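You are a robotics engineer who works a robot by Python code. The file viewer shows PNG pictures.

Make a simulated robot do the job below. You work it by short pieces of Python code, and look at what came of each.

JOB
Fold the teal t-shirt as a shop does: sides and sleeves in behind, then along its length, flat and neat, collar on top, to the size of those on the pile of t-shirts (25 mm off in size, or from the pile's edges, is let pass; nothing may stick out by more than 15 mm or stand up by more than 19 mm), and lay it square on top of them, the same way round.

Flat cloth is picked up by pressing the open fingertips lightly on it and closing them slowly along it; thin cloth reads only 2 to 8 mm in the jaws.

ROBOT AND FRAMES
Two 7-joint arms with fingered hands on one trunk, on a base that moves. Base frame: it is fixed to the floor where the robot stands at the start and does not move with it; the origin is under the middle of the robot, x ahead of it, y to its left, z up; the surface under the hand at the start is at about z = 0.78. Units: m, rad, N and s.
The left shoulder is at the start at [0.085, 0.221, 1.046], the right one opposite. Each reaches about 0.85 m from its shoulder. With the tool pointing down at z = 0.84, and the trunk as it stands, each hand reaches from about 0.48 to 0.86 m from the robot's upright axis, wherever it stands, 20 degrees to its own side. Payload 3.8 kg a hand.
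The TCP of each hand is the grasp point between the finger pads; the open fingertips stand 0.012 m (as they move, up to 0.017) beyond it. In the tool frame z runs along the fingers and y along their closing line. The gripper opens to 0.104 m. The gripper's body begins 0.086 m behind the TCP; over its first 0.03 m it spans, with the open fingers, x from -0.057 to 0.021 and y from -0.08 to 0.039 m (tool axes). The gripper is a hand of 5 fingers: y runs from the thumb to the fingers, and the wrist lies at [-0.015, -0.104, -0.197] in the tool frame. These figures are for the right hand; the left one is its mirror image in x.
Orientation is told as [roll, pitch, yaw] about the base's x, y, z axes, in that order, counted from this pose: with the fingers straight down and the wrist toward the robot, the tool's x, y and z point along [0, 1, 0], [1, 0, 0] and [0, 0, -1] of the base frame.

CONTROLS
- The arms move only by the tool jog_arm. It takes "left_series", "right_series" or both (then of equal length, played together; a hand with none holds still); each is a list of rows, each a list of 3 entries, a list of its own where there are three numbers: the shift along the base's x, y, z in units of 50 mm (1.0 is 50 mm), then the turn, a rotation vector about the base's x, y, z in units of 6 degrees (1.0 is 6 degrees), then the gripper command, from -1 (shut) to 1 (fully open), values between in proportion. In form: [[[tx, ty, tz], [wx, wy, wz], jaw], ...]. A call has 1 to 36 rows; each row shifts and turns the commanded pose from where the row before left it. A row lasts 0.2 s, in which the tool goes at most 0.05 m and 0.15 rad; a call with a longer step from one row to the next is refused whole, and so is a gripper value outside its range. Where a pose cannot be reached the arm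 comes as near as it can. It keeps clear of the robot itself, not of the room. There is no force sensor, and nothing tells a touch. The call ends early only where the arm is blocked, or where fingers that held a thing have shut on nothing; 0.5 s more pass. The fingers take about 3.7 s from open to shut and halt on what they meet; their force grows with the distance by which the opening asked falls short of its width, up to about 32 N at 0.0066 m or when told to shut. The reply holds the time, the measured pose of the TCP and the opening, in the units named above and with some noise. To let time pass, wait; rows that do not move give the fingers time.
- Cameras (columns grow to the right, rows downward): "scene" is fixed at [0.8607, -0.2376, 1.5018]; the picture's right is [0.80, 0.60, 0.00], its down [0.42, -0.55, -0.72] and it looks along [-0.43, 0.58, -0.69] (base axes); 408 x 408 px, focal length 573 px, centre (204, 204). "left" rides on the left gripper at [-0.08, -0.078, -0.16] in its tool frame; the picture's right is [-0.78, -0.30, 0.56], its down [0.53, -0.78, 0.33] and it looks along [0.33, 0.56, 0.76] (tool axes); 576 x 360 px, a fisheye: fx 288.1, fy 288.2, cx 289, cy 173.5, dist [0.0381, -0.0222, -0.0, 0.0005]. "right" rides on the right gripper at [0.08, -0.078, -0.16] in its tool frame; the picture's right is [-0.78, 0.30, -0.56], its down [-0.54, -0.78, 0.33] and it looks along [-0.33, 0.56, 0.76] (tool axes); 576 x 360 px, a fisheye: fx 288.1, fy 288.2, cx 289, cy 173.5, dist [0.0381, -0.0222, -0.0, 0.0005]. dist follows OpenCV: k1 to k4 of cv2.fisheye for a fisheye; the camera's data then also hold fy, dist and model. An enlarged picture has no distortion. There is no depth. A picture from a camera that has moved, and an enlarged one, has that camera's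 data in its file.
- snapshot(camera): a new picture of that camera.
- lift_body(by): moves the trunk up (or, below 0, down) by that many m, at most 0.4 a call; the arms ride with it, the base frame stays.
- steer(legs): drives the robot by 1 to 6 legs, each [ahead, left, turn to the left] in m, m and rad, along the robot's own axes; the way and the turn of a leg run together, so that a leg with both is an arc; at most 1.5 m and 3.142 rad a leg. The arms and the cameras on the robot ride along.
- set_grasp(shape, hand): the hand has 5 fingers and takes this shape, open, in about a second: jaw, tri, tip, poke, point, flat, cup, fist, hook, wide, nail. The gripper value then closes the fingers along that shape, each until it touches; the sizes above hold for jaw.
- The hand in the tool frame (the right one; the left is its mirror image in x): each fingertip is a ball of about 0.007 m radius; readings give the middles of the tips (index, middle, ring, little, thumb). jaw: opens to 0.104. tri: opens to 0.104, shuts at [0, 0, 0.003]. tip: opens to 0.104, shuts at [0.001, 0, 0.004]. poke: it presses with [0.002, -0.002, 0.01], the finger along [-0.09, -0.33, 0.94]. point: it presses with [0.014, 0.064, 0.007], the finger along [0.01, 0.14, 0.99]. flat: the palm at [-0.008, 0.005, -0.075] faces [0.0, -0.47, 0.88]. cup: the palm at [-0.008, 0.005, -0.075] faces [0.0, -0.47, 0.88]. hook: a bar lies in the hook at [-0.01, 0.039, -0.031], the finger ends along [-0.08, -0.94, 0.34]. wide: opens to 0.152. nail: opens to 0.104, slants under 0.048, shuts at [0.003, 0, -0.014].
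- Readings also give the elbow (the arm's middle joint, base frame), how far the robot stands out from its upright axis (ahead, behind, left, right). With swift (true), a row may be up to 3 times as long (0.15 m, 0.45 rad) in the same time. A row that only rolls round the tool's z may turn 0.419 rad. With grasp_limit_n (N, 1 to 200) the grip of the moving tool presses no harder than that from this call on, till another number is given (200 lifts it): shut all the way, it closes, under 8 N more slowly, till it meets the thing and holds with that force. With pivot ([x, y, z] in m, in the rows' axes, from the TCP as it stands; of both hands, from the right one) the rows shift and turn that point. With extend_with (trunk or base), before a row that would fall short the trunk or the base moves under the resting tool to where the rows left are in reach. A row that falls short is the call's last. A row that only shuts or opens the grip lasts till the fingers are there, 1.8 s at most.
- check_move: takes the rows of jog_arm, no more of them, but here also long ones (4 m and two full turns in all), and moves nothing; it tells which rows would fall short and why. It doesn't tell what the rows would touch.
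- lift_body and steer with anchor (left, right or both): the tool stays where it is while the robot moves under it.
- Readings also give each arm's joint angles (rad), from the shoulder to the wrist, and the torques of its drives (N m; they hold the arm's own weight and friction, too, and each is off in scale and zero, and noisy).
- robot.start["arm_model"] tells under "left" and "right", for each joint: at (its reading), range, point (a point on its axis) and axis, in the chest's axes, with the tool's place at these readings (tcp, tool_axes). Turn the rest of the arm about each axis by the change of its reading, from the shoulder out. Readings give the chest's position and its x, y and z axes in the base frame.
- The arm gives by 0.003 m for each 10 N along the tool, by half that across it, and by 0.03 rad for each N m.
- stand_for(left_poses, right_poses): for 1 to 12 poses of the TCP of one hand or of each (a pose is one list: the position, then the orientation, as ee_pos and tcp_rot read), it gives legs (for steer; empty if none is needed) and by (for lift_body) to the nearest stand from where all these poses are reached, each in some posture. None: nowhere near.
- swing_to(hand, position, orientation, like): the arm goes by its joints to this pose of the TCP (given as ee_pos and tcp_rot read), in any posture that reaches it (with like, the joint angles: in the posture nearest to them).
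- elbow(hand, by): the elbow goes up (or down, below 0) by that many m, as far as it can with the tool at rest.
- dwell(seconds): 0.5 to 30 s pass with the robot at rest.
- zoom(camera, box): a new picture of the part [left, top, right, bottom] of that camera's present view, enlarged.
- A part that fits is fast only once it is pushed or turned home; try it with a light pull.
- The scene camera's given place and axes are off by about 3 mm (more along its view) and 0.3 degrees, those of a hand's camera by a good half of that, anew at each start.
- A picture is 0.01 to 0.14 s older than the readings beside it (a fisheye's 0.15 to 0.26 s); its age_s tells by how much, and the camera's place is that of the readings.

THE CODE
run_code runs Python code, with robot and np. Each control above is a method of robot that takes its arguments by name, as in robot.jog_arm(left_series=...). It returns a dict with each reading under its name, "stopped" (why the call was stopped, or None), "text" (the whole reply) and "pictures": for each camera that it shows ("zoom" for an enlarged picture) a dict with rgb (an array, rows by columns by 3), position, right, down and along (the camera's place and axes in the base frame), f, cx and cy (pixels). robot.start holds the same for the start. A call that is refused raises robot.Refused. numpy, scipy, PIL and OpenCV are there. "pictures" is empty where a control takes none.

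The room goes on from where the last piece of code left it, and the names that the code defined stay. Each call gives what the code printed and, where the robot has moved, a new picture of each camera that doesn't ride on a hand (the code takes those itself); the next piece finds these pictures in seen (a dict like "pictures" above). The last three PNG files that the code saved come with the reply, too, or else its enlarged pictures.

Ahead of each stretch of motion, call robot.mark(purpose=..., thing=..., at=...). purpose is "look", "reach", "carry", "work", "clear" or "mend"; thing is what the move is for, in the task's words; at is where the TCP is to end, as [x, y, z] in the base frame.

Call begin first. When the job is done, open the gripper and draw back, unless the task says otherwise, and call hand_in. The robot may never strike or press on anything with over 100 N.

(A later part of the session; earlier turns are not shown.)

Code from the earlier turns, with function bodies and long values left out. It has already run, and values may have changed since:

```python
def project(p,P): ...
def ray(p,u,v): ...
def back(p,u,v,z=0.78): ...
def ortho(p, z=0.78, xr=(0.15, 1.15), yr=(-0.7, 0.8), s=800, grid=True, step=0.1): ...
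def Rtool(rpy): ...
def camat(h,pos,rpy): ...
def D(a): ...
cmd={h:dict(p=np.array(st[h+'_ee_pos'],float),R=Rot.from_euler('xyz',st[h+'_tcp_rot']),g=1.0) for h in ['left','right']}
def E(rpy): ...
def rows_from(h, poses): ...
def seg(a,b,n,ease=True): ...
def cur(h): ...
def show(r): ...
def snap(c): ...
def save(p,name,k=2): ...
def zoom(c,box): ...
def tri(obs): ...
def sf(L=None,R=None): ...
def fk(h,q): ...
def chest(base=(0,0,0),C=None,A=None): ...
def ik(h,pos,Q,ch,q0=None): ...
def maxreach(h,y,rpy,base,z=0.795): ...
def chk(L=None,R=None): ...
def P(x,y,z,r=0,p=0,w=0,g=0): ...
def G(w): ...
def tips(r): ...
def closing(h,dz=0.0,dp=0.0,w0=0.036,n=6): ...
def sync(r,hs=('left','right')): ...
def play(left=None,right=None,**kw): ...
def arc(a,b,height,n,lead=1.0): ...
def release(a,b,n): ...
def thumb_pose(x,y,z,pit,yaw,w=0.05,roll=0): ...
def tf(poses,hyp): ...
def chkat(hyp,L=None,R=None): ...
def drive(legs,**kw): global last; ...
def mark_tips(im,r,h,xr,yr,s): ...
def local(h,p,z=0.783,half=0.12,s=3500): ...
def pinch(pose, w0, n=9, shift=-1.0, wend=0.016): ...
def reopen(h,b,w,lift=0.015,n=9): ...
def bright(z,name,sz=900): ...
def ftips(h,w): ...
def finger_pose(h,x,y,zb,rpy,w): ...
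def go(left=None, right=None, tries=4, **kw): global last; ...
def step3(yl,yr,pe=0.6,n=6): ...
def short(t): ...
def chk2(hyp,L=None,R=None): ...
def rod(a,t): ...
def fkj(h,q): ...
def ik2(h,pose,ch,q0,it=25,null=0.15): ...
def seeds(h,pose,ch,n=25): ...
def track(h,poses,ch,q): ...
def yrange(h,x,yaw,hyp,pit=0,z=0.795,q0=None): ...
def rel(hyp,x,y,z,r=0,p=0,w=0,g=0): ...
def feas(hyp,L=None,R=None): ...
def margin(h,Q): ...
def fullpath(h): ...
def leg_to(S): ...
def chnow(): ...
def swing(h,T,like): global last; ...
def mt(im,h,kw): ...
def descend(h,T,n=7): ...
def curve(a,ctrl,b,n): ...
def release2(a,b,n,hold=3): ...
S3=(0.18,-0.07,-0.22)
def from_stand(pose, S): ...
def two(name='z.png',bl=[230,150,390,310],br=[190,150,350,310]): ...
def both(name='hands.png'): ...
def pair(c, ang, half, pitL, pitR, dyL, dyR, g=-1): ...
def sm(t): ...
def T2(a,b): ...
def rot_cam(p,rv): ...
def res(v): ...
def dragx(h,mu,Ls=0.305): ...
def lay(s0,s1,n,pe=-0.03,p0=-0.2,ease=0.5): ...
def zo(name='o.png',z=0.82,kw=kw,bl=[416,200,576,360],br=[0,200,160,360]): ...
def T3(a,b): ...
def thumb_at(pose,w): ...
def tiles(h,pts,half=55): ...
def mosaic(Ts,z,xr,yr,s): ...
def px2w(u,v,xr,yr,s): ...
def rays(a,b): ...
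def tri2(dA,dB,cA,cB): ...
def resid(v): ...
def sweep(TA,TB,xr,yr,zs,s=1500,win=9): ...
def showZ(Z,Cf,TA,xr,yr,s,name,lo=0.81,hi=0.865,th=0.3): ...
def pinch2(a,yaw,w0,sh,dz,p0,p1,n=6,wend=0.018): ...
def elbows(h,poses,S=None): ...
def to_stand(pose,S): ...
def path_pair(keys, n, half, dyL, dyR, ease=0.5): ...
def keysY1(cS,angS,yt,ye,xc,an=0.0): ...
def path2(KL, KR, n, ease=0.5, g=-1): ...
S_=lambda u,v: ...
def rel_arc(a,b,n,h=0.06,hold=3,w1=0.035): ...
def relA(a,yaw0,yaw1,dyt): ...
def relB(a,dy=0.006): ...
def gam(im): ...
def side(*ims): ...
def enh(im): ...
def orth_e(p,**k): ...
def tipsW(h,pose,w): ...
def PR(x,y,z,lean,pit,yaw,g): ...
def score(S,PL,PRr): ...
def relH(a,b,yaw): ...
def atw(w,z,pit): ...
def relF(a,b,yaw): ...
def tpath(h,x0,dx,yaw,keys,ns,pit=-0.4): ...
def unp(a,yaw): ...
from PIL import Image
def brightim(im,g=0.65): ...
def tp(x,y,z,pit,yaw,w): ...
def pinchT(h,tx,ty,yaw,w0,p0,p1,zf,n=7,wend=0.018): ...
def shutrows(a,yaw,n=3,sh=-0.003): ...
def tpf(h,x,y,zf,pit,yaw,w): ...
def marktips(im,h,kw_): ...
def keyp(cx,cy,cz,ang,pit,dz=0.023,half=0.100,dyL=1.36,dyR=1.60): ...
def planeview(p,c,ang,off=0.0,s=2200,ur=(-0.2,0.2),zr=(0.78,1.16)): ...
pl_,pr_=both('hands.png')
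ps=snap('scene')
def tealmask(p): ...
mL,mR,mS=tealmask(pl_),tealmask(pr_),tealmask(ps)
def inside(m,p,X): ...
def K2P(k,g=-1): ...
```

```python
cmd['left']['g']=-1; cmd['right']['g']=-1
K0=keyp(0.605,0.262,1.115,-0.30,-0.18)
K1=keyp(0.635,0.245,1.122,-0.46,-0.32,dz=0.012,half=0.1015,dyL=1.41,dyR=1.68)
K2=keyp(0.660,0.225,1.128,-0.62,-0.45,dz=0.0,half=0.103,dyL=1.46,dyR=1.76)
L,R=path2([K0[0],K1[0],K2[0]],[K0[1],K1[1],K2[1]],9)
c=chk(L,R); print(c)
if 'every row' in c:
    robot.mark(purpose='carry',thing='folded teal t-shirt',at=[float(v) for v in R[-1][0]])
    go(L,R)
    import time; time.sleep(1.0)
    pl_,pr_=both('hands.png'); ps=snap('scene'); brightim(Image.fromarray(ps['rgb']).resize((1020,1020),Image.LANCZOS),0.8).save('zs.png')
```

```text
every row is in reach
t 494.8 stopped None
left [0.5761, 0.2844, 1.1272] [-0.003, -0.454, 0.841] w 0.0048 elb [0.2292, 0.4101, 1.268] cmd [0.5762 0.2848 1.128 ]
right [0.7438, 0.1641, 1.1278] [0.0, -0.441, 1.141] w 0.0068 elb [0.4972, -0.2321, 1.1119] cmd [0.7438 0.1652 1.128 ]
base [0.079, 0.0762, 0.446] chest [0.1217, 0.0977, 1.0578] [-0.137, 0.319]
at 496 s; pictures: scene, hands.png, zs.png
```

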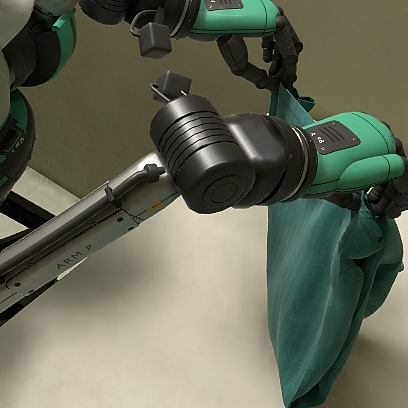

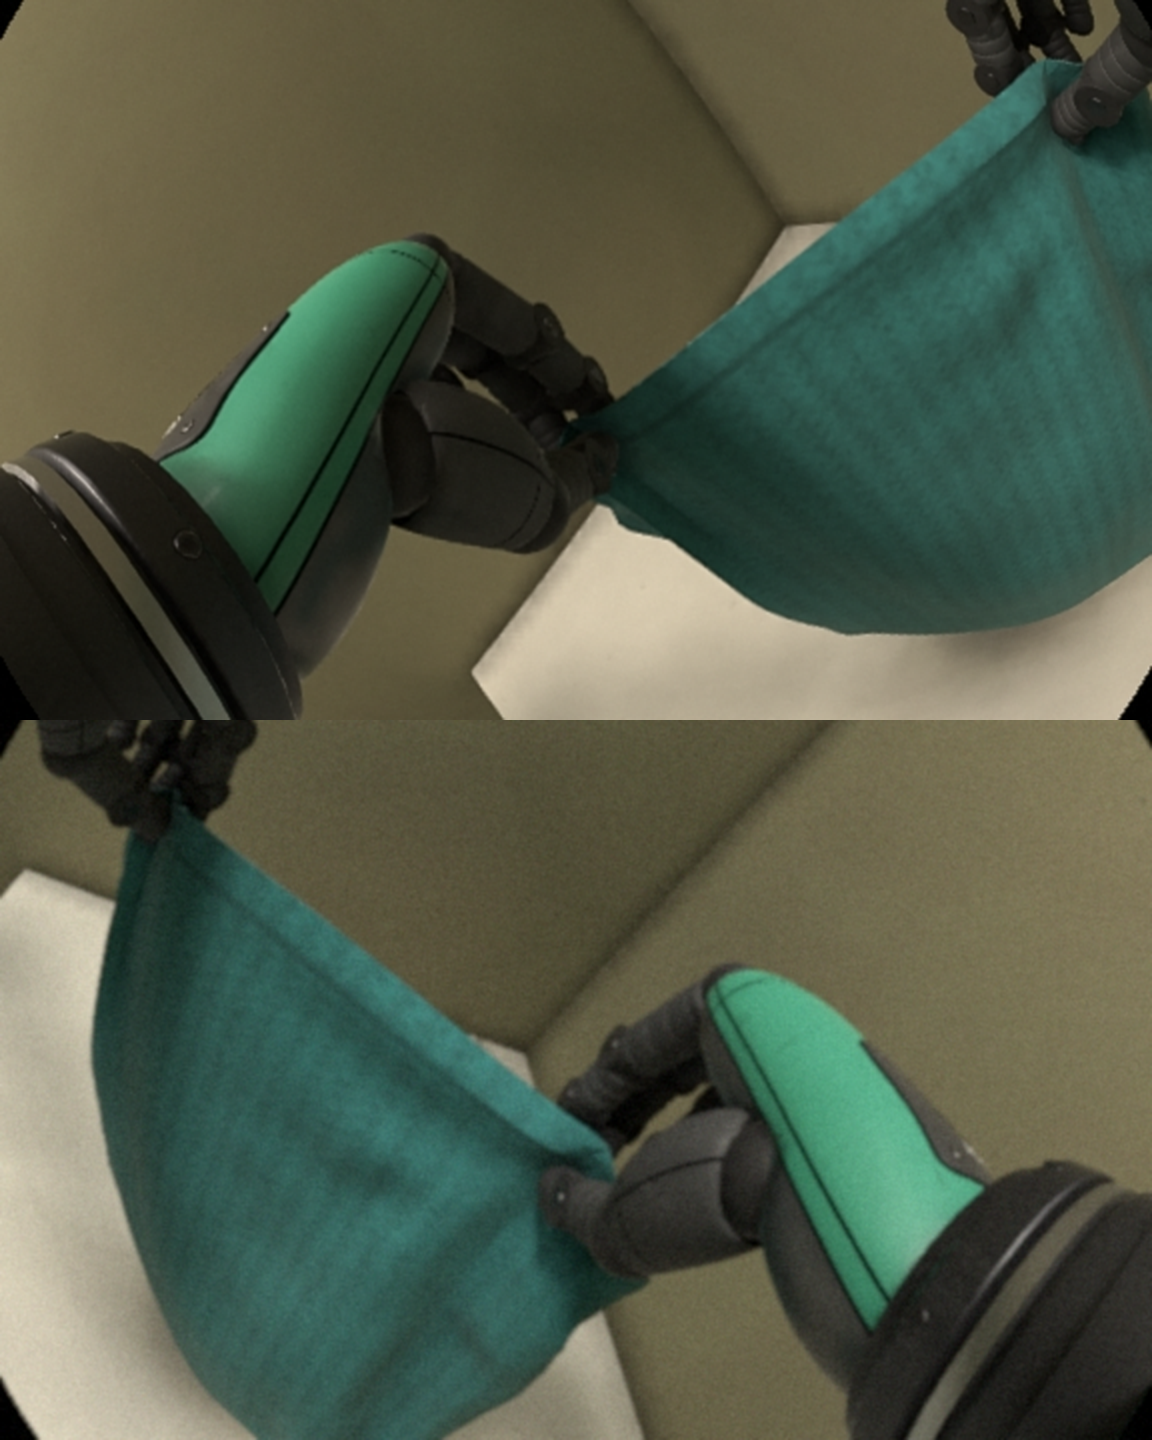

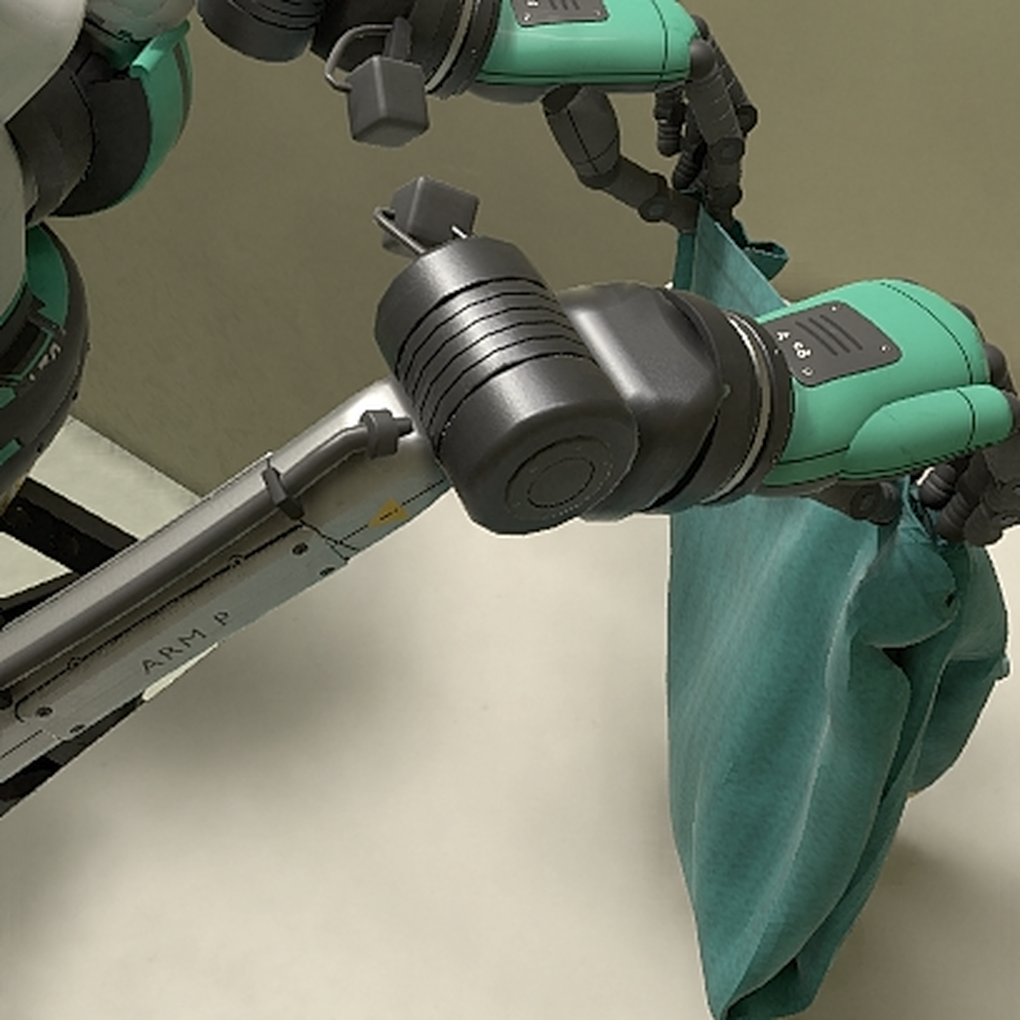

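```python
def un(X,c,ang):
    d=np.array([np.cos(ang),np.sin(ang)]); n=np.array([-d[1],d[0]]); q=np.array(X[:2])-c; return np.round([q@d,q@n,X[2]],3)
c0=np.array([0.660,0.225]); an=-0.62
mL,mR,mS=tealmask(pl_),tealmask(pr_),tealmask(ps)
for z in [0.85,0.87]:
    print('z',z,'far corner',un(back(ps,289,409.5,z),c0,an),'far chest corner',un(back(ps,323,402,z+0.01),c0,an))
    print([un(back(pl_,u+.5,np.where(mL[:,u])[0].max()+.5,z),c0,an)[:2].tolist() for u in [340,380,424,460,500,540,570]])
    print([un(back(pr_,np.where(mR[v])[0].min()+.5,v+.5,z),c0,an)[:2].tolist() for v in [120,170,220,260,300,330,355]])
for z in [1.08,1.04,1.0,0.96,0.92,0.88]:
    print(z,'lobe tip',un(back(ps,403,267,z),c0,an),'lobe bottom',un(back(ps,366,317,z),c0,an))
zs=zoom('scene',[300,180,408,340]); brightim(Image.fromarray(zs['rgb']).resize((1100,1100),Image.LANCZOS),0.55).save('zs.png')
zs2=zoom('scene',[250,60,330,140]); brightim(Image.fromarray(zs2['rgb']).resize((800,800),Image.LANCZOS),0.55).save('z.png')
```

```text
z 0.85 far corner [ 0.152 -0.065  0.85 ] far chest corner [ 0.16  -0.025  0.86 ]
[[-0.189, 0.178], [-0.141, 0.084], [-0.09, 0.027], [-0.047, -0.001], [0.004, -0.021], [0.052, -0.046], [0.096, -0.057]]
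[[-0.263, 0.169], [-0.176, 0.088], [-0.099, 0.039], [-0.043, 0.008], [0.007, -0.022], [0.048, -0.039], [0.089, -0.049]]
z 0.87 far corner [ 0.161 -0.071  0.87 ] far chest corner [ 0.169 -0.033  0.88 ]
[[-0.181, 0.161], [-0.136, 0.072], [-0.087, 0.018], [-0.046, -0.008], [0.002, -0.027], [0.047, -0.051], [0.089, -0.062]]
[[-0.247, 0.153], [-0.164, 0.076], [-0.092, 0.029], [-0.038, 0.0], [0.01, -0.028], [0.048, -0.045], [0.087, -0.054]]
1.08 lobe tip [0.152 0.028 1.08 ] lobe bottom [ 0.192 -0.034  1.08 ]
1.04 lobe tip [0.125 0.055 1.04 ] lobe bottom [ 0.17  -0.013  1.04 ]
1.0 lobe tip [0.099 0.083 1.   ] lobe bottom [0.147 0.009 1.   ]
0.96 lobe tip [0.072 0.11  0.96 ] lobe bottom [0.124 0.03  0.96 ]
0.92 lobe tip [0.046 0.137 0.92 ] lobe bottom [0.101 0.052 0.92 ]
0.88 lobe tip [0.019 0.165 0.88 ] lobe bottom [0.079 0.073 0.88 ]
at 496 s; pictures: zs.png, z.png
```

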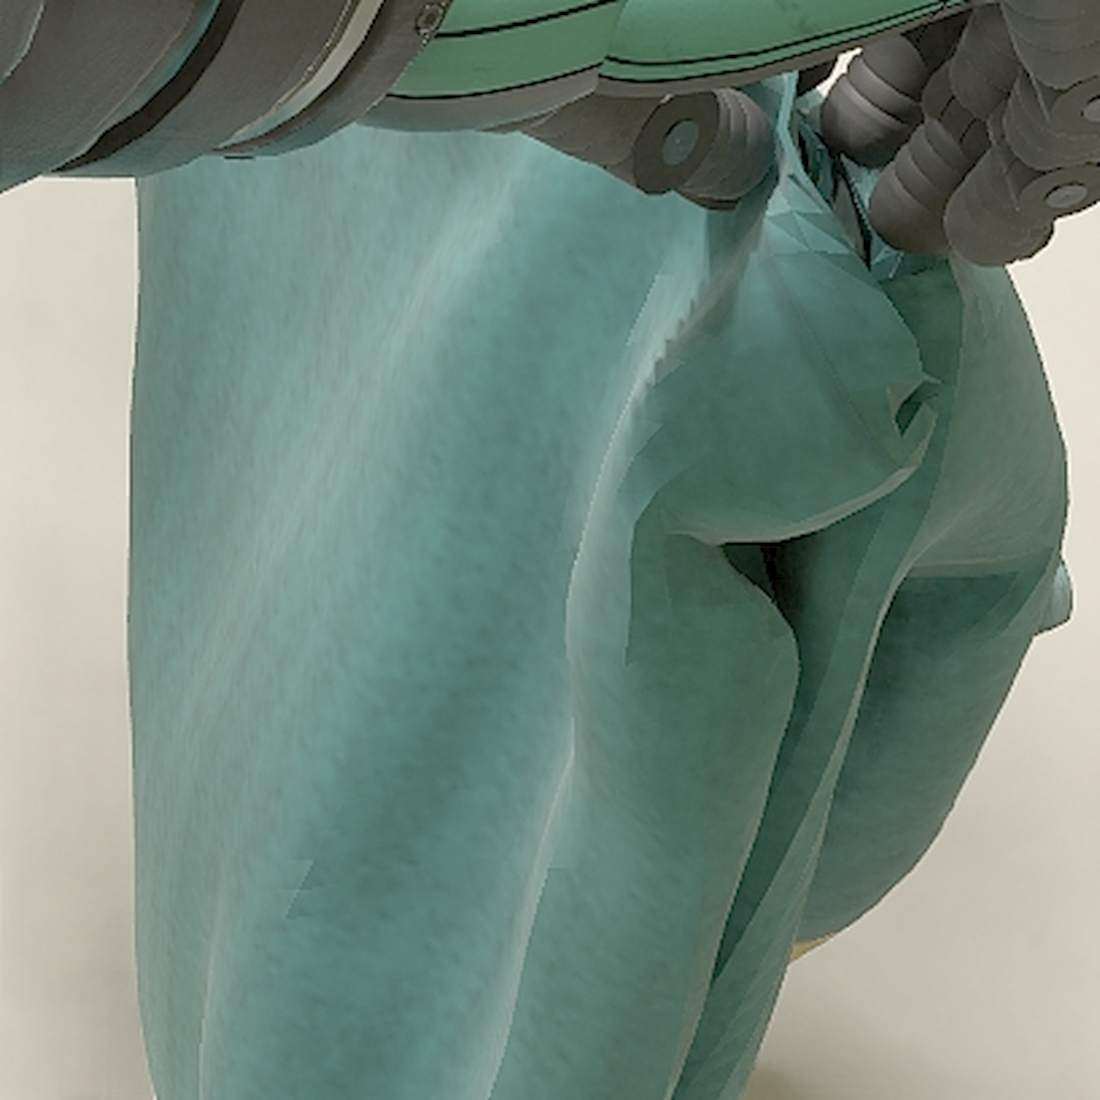

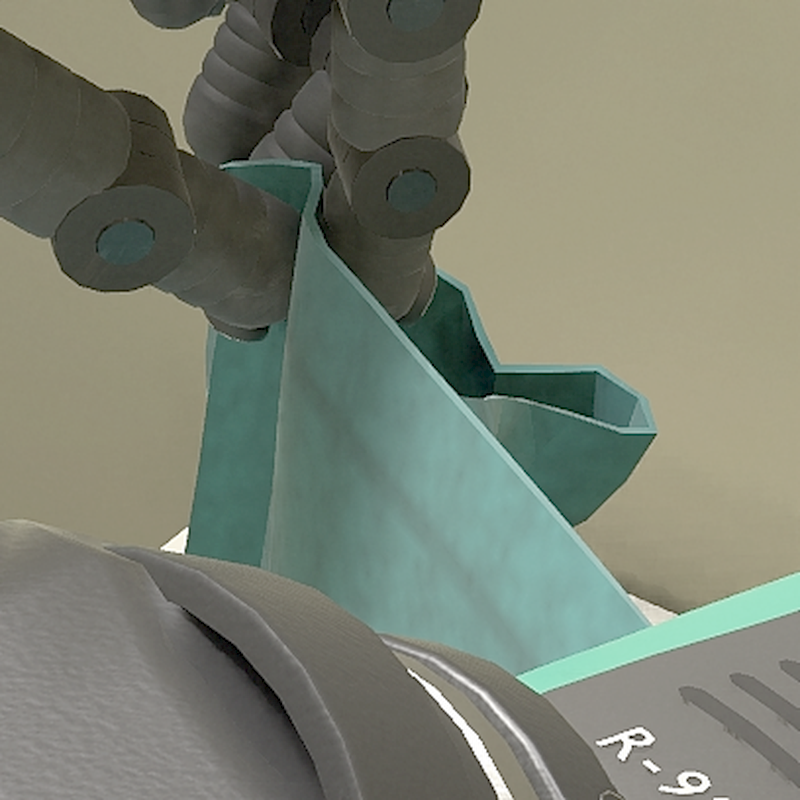

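```python
cmd['left']['g']=-1; cmd['right']['g']=-1
K0=keyp(0.660,0.225,1.128,-0.62,-0.45,dz=0.0,half=0.103,dyL=1.46,dyR=1.76)
K1=keyp(0.615,0.185,1.135,-1.15,-0.35,dz=0.005,half=0.102,dyL=1.42,dyR=1.70)
K2=keyp(0.570,0.150,1.138,-1.65,-0.25,dz=0.008,half=0.102,dyL=1.40,dyR=1.66)
L,R=path2([K0[0],K1[0],K2[0]],[K0[1],K1[1],K2[1]],16)
c=chk(L,R); print(c)
print(elbows('left',L[::4]+[L[-1]])); print(elbows('right',R[::4]+[R[-1]]))
if 'every row' in c:
    robot.mark(purpose='look',thing='chest side of the hanging teal t-shirt',at=[float(v) for v in R[-1][0]])
    go(L,R)
    time.sleep(1.0)
    pl_,pr_=both('hands.png'); ps=snap('scene'); brightim(Image.fromarray(ps['rgb']).resize((1020,1020),Image.LANCZOS),0.8).save('s.png')
    zs=zoom('scene',[90,60,350,320]); brightim(Image.fromarray(zs['rgb']).resize((1100,1100),Image.LANCZOS),0.6).save('zs.png')
```

```text
every row is in reach
[([0.23, 0.42, 1.26], np.float64(0.0)), ([0.21, 0.46, 1.25], np.float64(0.0)), ([0.2, 0.5, 1.22], np.float64(0.0)), ([0.2, 0.52, 1.2], np.float64(0.0)), ([0.21, 0.52, 1.2], np.float64(0.0))]
[([0.49, -0.24, 1.11], np.float64(0.0)), ([0.47, -0.27, 1.12], np.float64(0.0)), ([0.45, -0.29, 1.13], np.float64(0.0)), ([0.45, -0.28, 1.15], np.float64(0.0)), ([0.45, -0.27, 1.16], np.float64(0.0))]
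t 499.9 stopped None
left [0.5781, 0.2513, 1.1413] [-0.001, -0.255, -0.248] w 0.0046 elb [0.214, 0.5179, 1.1929] cmd [0.5781 0.2517 1.142 ]
right [0.5618, 0.0471, 1.1335] [0.002, -0.252, 0.008] w 0.0068 elb [0.4521, -0.266, 1.162] cmd [0.5619 0.0483 1.134 ]
base [0.079, 0.0763, 0.446] chest [0.1215, 0.0976, 1.0577] [-0.137, 0.319]
at 501 s; pictures: scene, hands.png, s.png, zs.png
```

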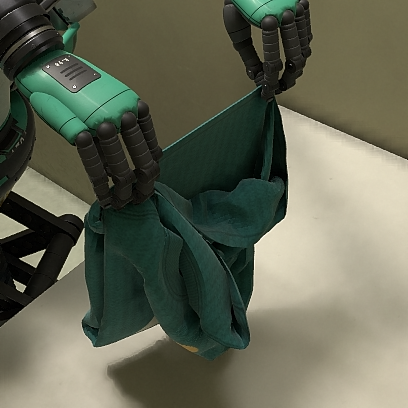

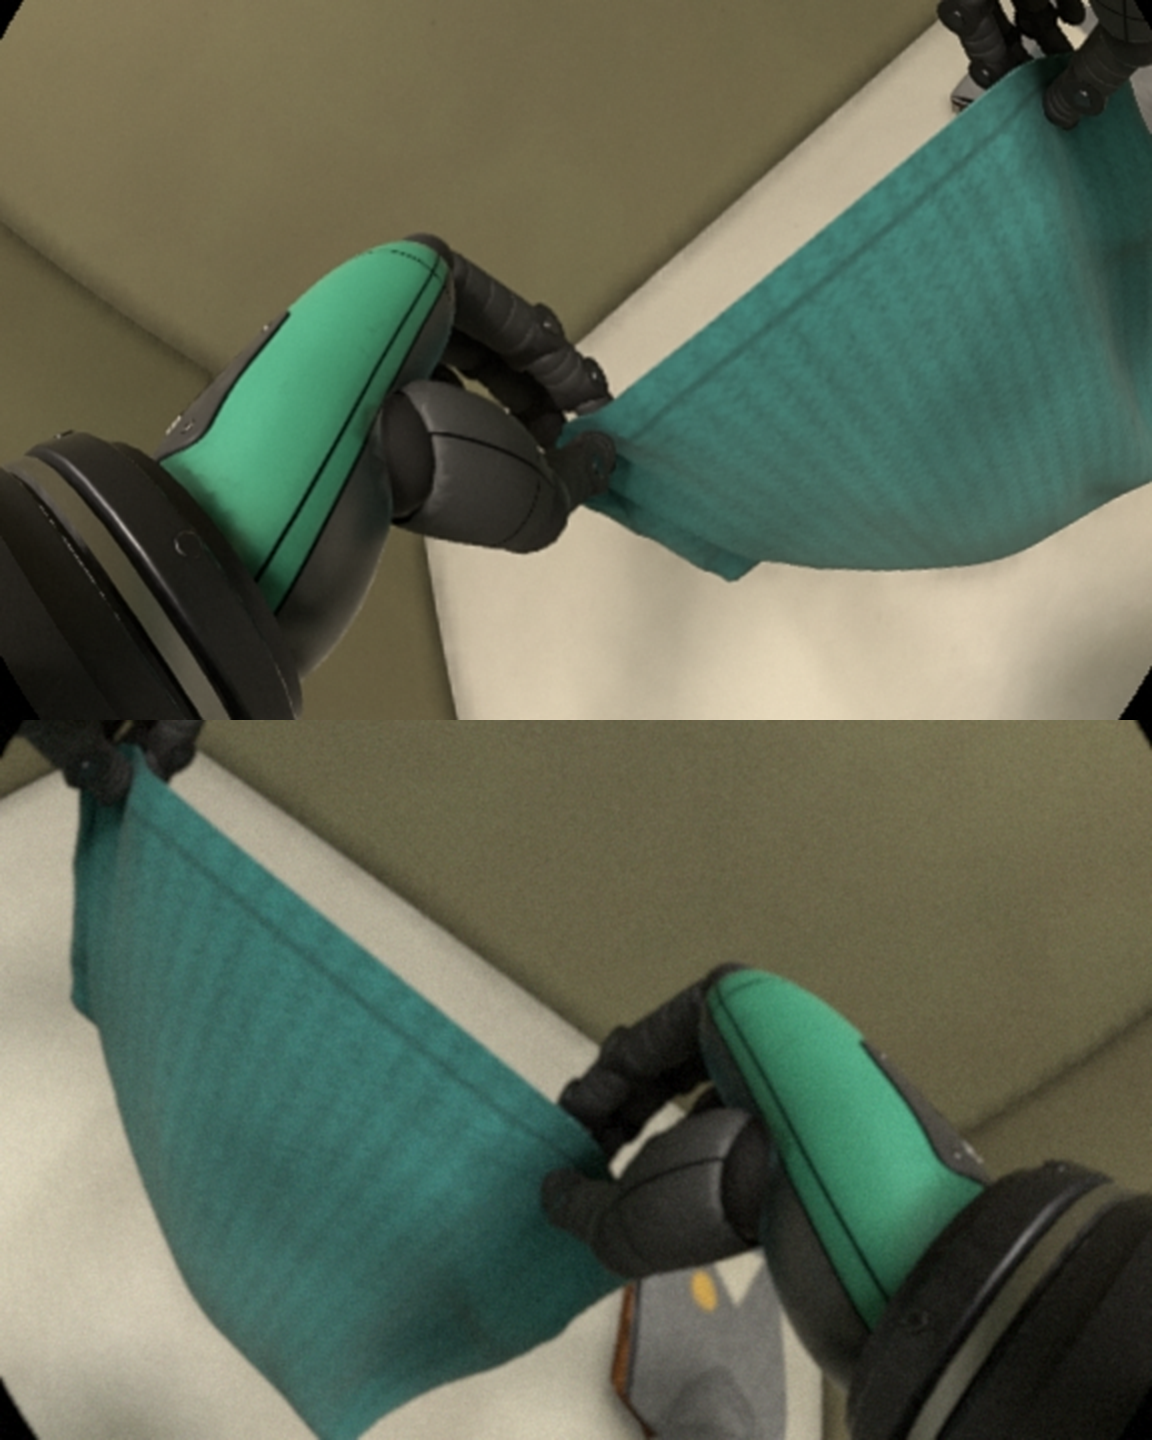

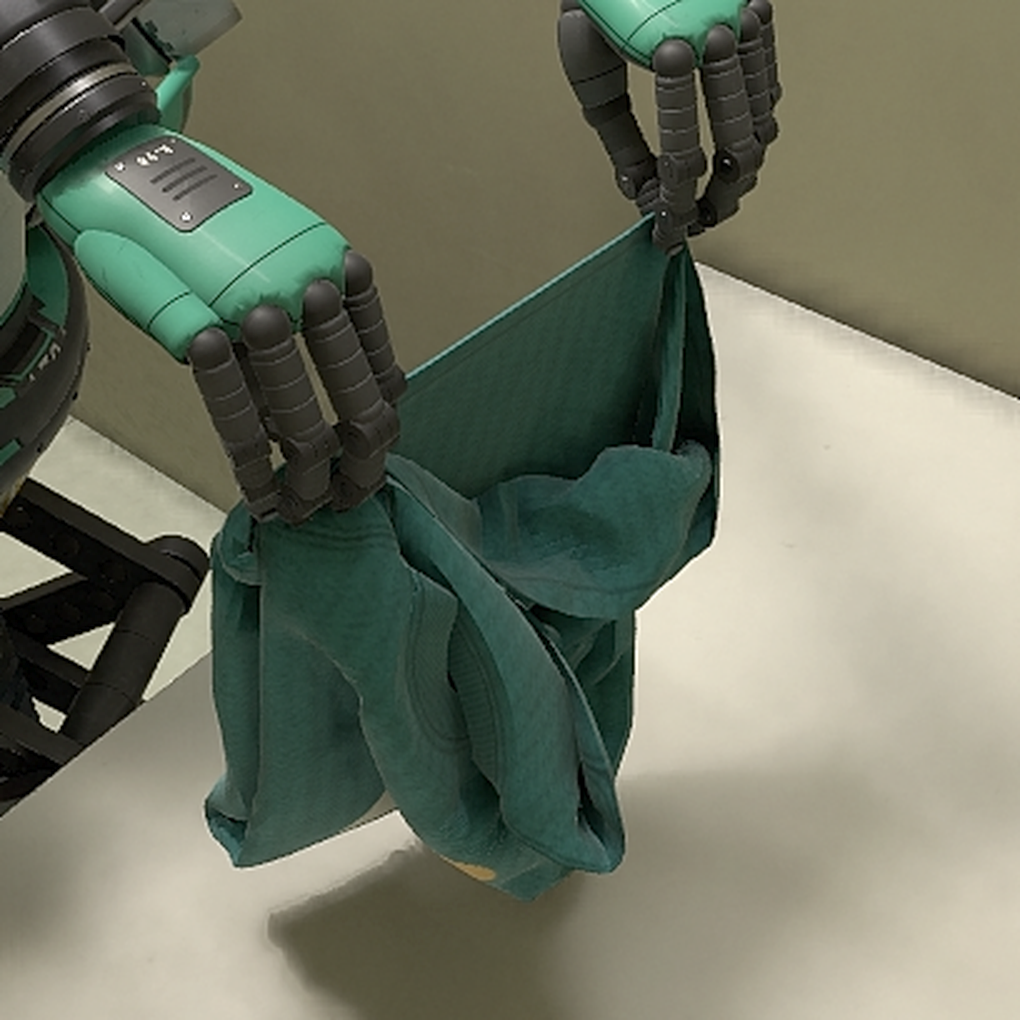

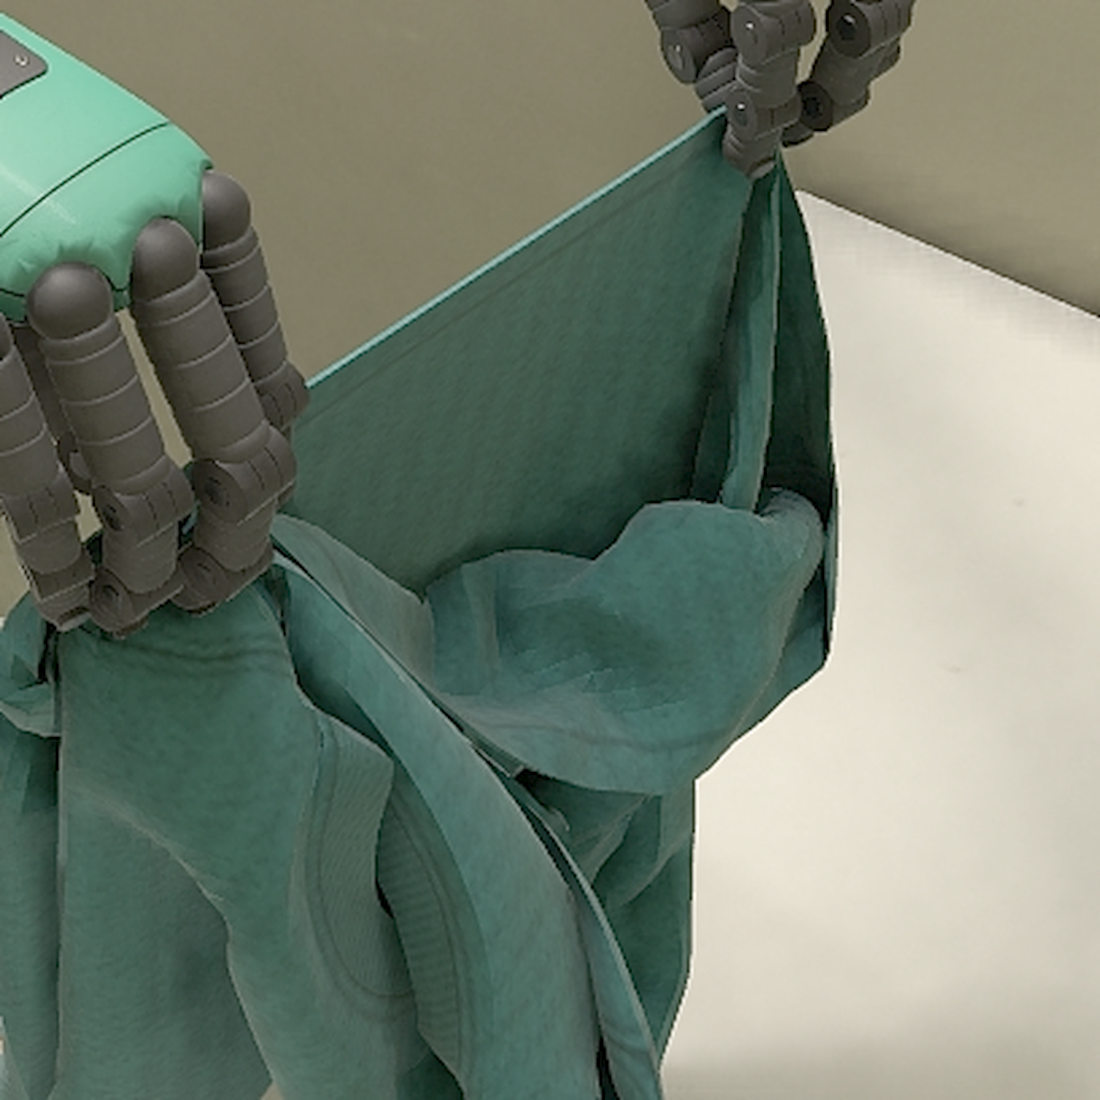

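```python
zs=zoom('scene',[70,160,300,390]); brightim(Image.fromarray(zs['rgb']).resize((1200,1200),Image.LANCZOS),0.5).save('zs.png')
zs2=zoom('scene',[170,160,300,290]); zs3=zoom('scene',[140,240,270,370])
im=Image.new('RGB',(1600,800))
for i,z in enumerate([zs2,zs3]): im.paste(brightim(Image.fromarray(z['rgb']).resize((800,800),Image.LANCZOS),0.45),(800*i,0))
im.save('z.png')
p0=robot.start['pictures']['scene']
a=ortho(p0,z=0.782,xr=(0.3,1.1),yr=(-0.1,0.75),s=1000,step=0.1); b=Image.fromarray(p0['rgb']).resize((800,800),Image.LANCZOS)
im=Image.new('RGB',(a.width+800,800)); im.paste(a,(0,0)); im.paste(b,(a.width,0)); im.save('o.png')
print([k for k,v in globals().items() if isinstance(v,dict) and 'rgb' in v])
import os; print(sorted(os.listdir('.')))
```

```text
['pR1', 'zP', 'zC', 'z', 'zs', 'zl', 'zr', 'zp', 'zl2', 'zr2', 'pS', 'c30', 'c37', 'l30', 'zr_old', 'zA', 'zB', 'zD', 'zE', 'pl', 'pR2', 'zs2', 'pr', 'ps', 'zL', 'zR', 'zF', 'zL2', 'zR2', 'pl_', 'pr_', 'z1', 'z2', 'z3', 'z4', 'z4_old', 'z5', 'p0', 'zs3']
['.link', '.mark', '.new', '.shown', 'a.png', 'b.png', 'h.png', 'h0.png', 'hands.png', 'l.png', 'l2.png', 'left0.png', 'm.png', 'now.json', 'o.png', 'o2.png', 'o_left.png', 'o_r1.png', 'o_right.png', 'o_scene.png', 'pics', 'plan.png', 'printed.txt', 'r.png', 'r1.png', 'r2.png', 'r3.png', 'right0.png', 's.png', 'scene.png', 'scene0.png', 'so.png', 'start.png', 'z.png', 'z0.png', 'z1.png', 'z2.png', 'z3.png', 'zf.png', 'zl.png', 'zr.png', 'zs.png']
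at 501 s; pictures: zs.png, z.png, o.png
```

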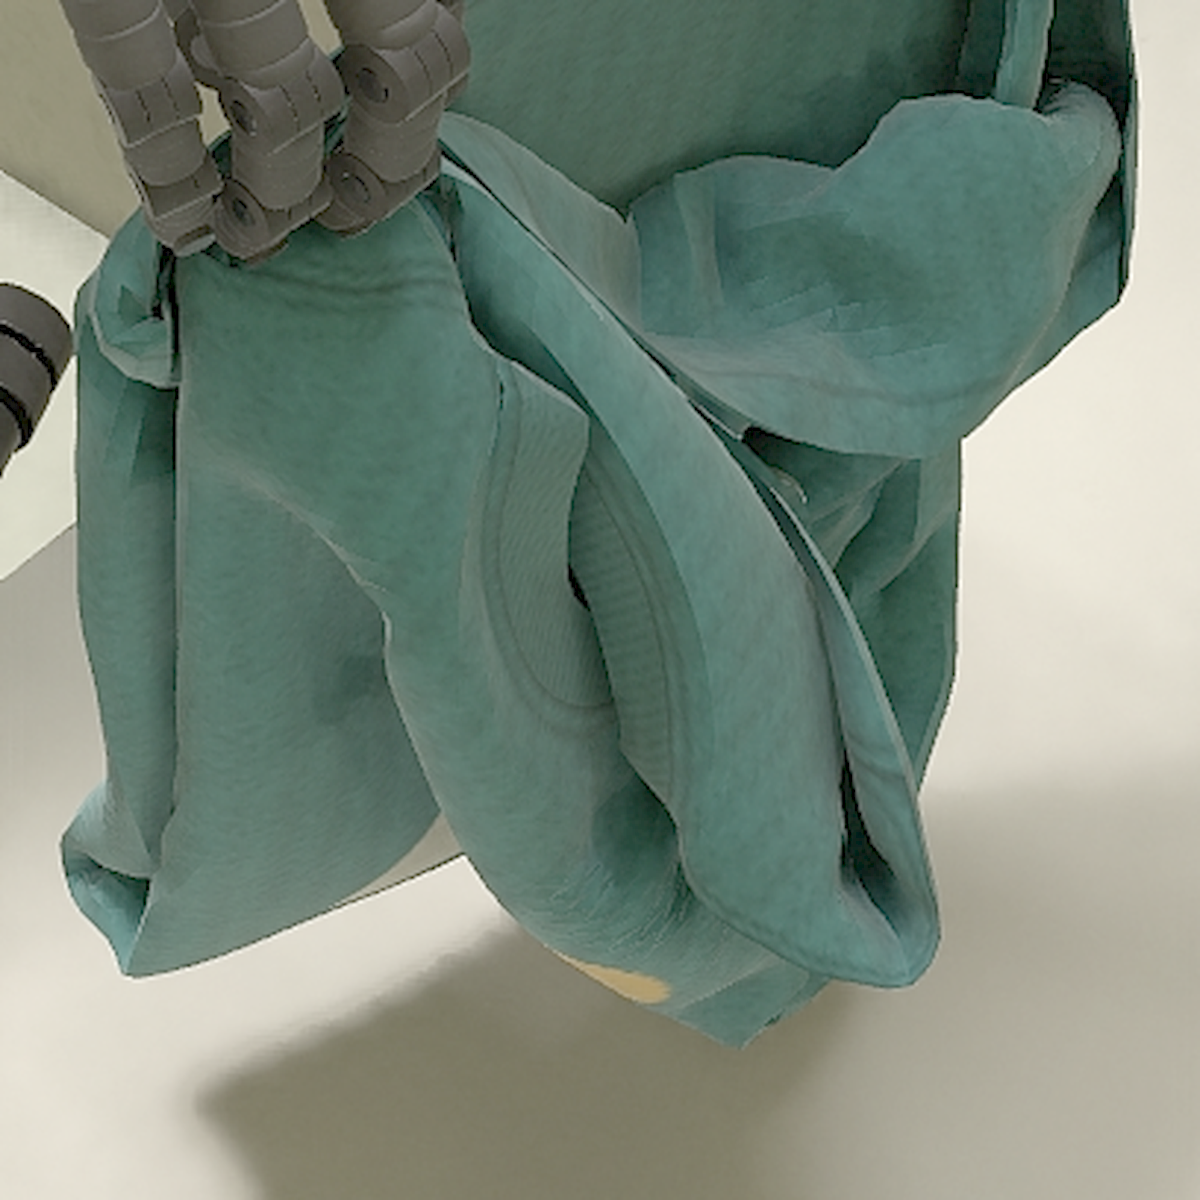

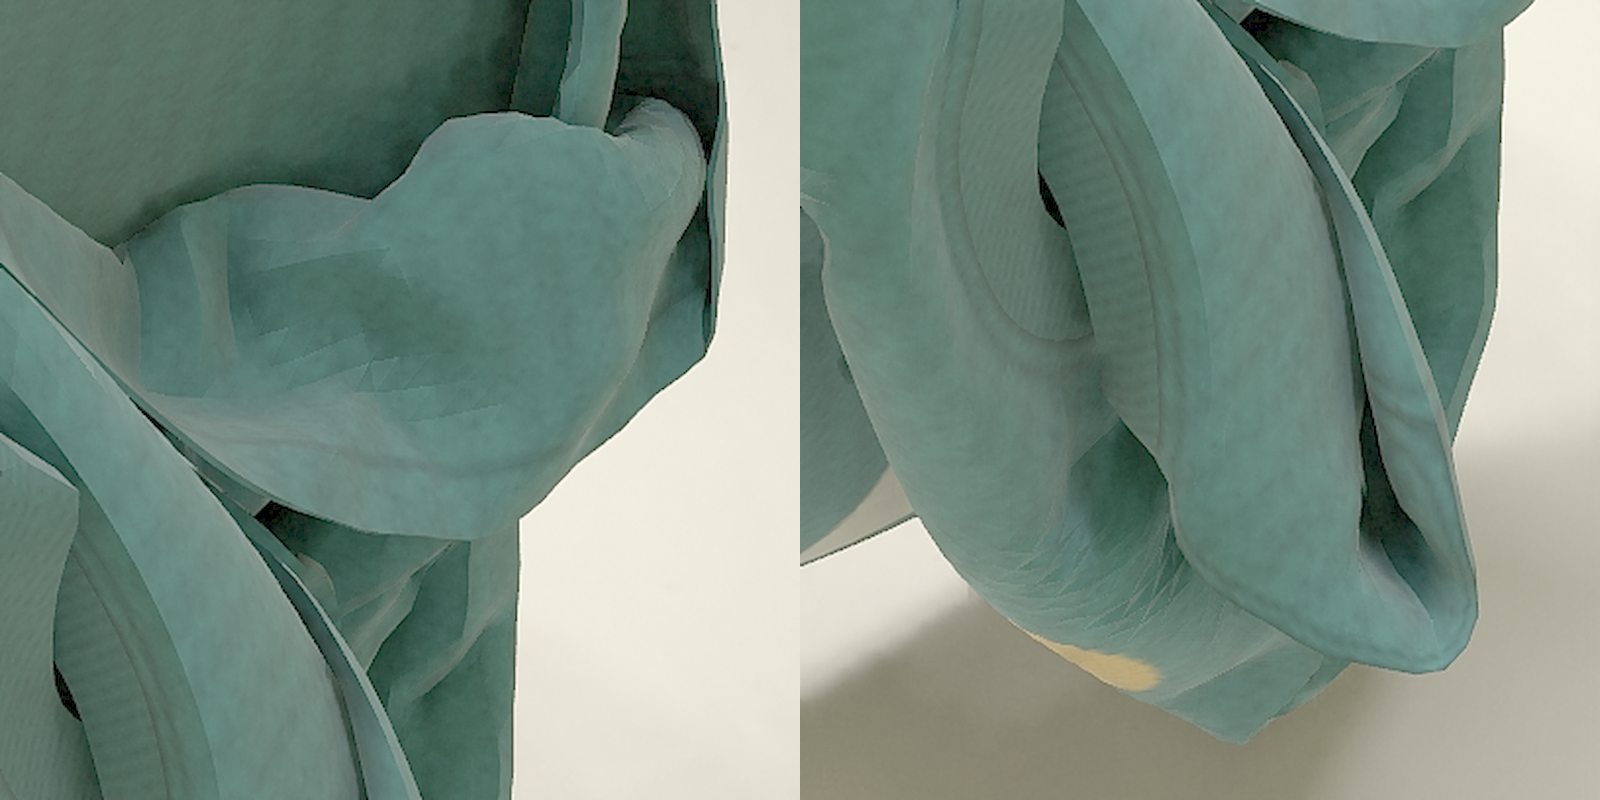

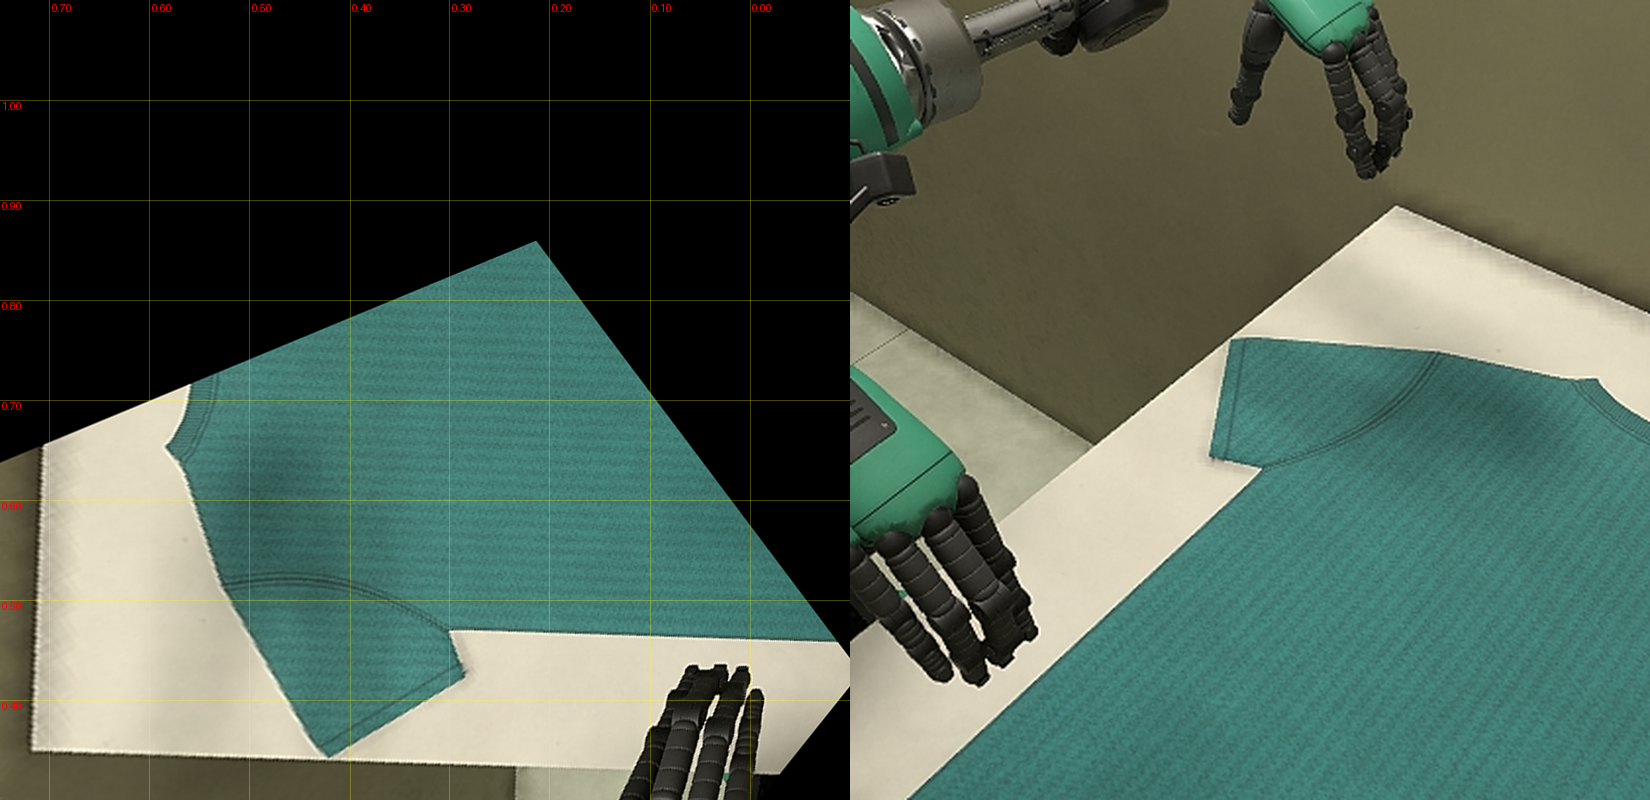

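```python
c0=np.array([0.570,0.150]); an=-1.65
mL,mR,mS=tealmask(pl_),tealmask(pr_),tealmask(ps)
def rayun(p,u,v,zs_): return [un(back(p,u,v,z),c0,an).tolist() for z in zs_]
print('far corner chest side',rayun(ps,94,346,[0.84,0.86,0.88,0.90]))
print('far corner hem side',rayun(ps,82.5,324,[0.84,0.86,0.88,0.90]))
print('right cam far corner',rayun(pr_,172,362,[0.84,0.86,0.88,0.90]))
print('flop low',rayun(ps,212,360,[0.84,0.86,0.88,0.90,0.94]))
print('near shoulder corner',rayun(ps,247,347,[0.86,0.90,0.94,0.98]))
print('seam corner',rayun(ps,285,219,[0.94,0.98,1.0,1.02]), rayun(pl_,367,290,[0.94,0.98,1.0,1.02]), tri([(ps,285,219),(pl_,367,290),(pr_,37,141)]))
for z in [0.86]:
    print([un(back(pl_,u+.5,np.where(mL[:,u])[0].max()+.5,z),c0,an)[:2].tolist() for u in [385,410,440,470,500,540,570]])
    print([un(back(pr_,np.where(mR[v])[0].min()+.5,v+.5,z),c0,an)[:2].tolist() for v in [170,220,260,290,330,355]])
print('near edge',rayun(ps,254,280,[0.86,0.88,0.90,0.94]),rayun(ps,249,308,[0.84,0.86,0.88,0.90]))
```

```text
far corner chest side [[0.146, -0.067, 0.84], [0.152, -0.055, 0.86], [0.159, -0.043, 0.88], [0.166, -0.032, 0.9]]
far corner hem side [[0.134, -0.105, 0.84], [0.141, -0.092, 0.86], [0.147, -0.079, 0.88], [0.154, -0.066, 0.9]]
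right cam far corner [[0.153, -0.074, 0.84], [0.147, -0.077, 0.86], [0.142, -0.079, 0.88], [0.136, -0.081, 0.9]]
flop low [[0.058, 0.064, 0.84], [0.067, 0.072, 0.86], [0.076, 0.08, 0.88], [0.086, 0.088, 0.9], [0.104, 0.103, 0.94]]
near shoulder corner [[0.023, 0.094, 0.86], [0.044, 0.108, 0.9], [0.066, 0.122, 0.94], [0.087, 0.136, 0.98]]
seam corner [[-0.128, 0.035, 0.94], [-0.093, 0.055, 0.98], [-0.076, 0.066, 1.0], [-0.058, 0.076, 1.02]] [[-0.132, 0.022, 0.94], [-0.121, 0.005, 0.98], [-0.116, -0.004, 1.0], [-0.11, -0.013, 1.02]] (array([0.6112, 0.2878, 0.9367]), [0.0071, 0.0092, 0.0154])
[[-0.119, 0.056], [-0.088, 0.031], [-0.053, 0.001], [-0.013, -0.019], [0.022, -0.043], [0.085, -0.057], [0.125, -0.082]]
[[-0.139, 0.062], [-0.071, 0.015], [-0.015, -0.014], [0.026, -0.035], [0.092, -0.057], [0.128, -0.076]]
near edge [[-0.069, 0.033, 0.86], [-0.056, 0.042, 0.88], [-0.042, 0.051, 0.9], [-0.015, 0.069, 0.94]] [[-0.039, 0.05, 0.84], [-0.026, 0.058, 0.86], [-0.014, 0.066, 0.88], [-0.002, 0.074, 0.9]]
at 501 s; pictures: none, as the robot has not moved
```

```python
def lay_keys(cx0=0.955,phi=0.45,yR0=0.15,yL0=0.05,pit0=-0.75):
    A=-np.pi/2
    def kk(cx,cy,cz,ph,pit,yl,yr,dz=0.0,half=0.102):
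        a,b=keyp(cx,cy,cz,A+ph,pit,dz=dz,half=half); a[4]=yl; b[4]=yr; return a,b
    return kk,[kk(cx0,-0.372,1.13,phi,pit0,yL0,yR0),kk(cx0,-0.372,1.07,phi,pit0,yL0,yR0),kk(0.87,-0.378,1.065,0.22,-0.7,-0.08,0.1),kk(0.78,-0.384,1.015,0.06,-0.6,-0.17,0.05),kk(0.70,-0.385,0.93,0.0,-0.55,-0.2,0.03),kk(0.66,-0.385,0.85,0.0,-0.55,-0.2,0.03)]
for S in [(0.18,-0.07,-0.22),(0.185,-0.09,-0.15),(0.185,-0.10,-0.10)]:
    for yR0 in [0.0,0.2,0.35]:
        kk,Ks=lay_keys(yR0=yR0)
        pre=kk(0.80,-0.385,1.14,0.15,-0.5,-0.1,0.1)
        PL=[K2P(pre[0])]+[K2P(k[0]) for k in Ks]; PR=[K2P(pre[1])]+[K2P(k[1]) for k in Ks]
        print(S,yR0,chk(tf(PL,S),tf(PR,S))[:230])
    print('   ',[e[0] for e in elbows('right',PR,S)])
```

```text
(0.18, -0.07, -0.22) 0.0 every row is in reach
(0.18, -0.07, -0.22) 0.2 right hand would fall short: row 2, 3 (row 2: the arm is stretched; short by 0.02 m and 0.035 rad; another posture of the arm reaches the last pose; with extend_with the robot looks for a place from which the rows are in reach)
(0.18, -0.07, -0.22) 0.35 right hand would fall short: row 2, 3 (row 2: the arm is stretched; short by 0.041 m and 0.07 rad; another posture of the arm reaches the last pose; with extend_with the robot looks for a place from which the rows are in reach)
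    [[0.33, -0.56, 1.13], [0.49, -0.35, 1.15], [0.49, -0.37, 1.11], [0.48, -0.41, 1.12], [0.46, -0.44, 1.12], [0.45, -0.48, 1.08], [0.43, -0.5, 1.0]]
(0.185, -0.09, -0.15) 0.0 every row is in reach
(0.185, -0.09, -0.15) 0.2 every row is in reach
(0.185, -0.09, -0.15) 0.35 right hand would fall short: row 2, 3 (row 2: the arm is stretched; short by 0.012 m and 0.017 rad; another posture of the arm reaches the last pose; with extend_with the robot looks for a place from which the rows are in reach)
    [[0.34, -0.58, 1.12], [0.49, -0.46, 1.1], [0.5, -0.45, 1.08], [0.37, -0.58, 1.08], [0.28, -0.61, 1.06], [0.2, -0.61, 1.05], [0.16, -0.6, 1.04]]
(0.185, -0.1, -0.1) 0.0 every row is in reach
(0.185, -0.1, -0.1) 0.2 every row is in reach
(0.185, -0.1, -0.1) 0.35 every row is in reach
    [[0.35, -0.6, 1.12], [0.5, -0.46, 1.11], [0.49, -0.49, 1.07], [0.37, -0.59, 1.1], [0.28, -0.62, 1.07], [0.2, -0.62, 1.03], [0.16, -0.61, 1.01]]
at 501 s; pictures: scene
```

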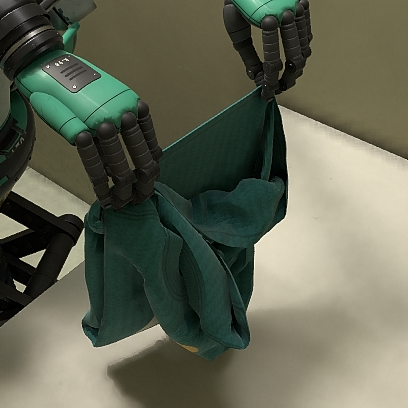

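```python
S4=(0.183,-0.09,-0.15)
lg=leg_to(S4); print(lg)
robot.mark(purpose='carry',thing='teal t-shirt to the pile',at=[0.60,-0.38,1.134])
r=drive([lg]); cmd['left']['g']=-1; cmd['right']['g']=-1
pl_,pr_=both('hands.png')
```

```text
[0.07951203973085452, -0.18250713351926234, -0.596]
t 503.3 stopped None
left [0.6955, -0.2262, 1.1408] [-0.002, -0.255, -0.841] w 0.0046 elb [0.543, 0.2, 1.1921] cmd [ 0.6955 -0.2262  1.1408]
right [0.568, -0.3865, 1.1337] [0.002, -0.25, -0.585] w 0.0068 elb [0.3012, -0.583, 1.163] cmd [ 0.568  -0.3865  1.1337]
base [0.1852, -0.0916, -0.151] chest [0.2311, -0.098, 1.0576] [-0.138, 0.319]
at 503 s; pictures: scene, hands.png
```

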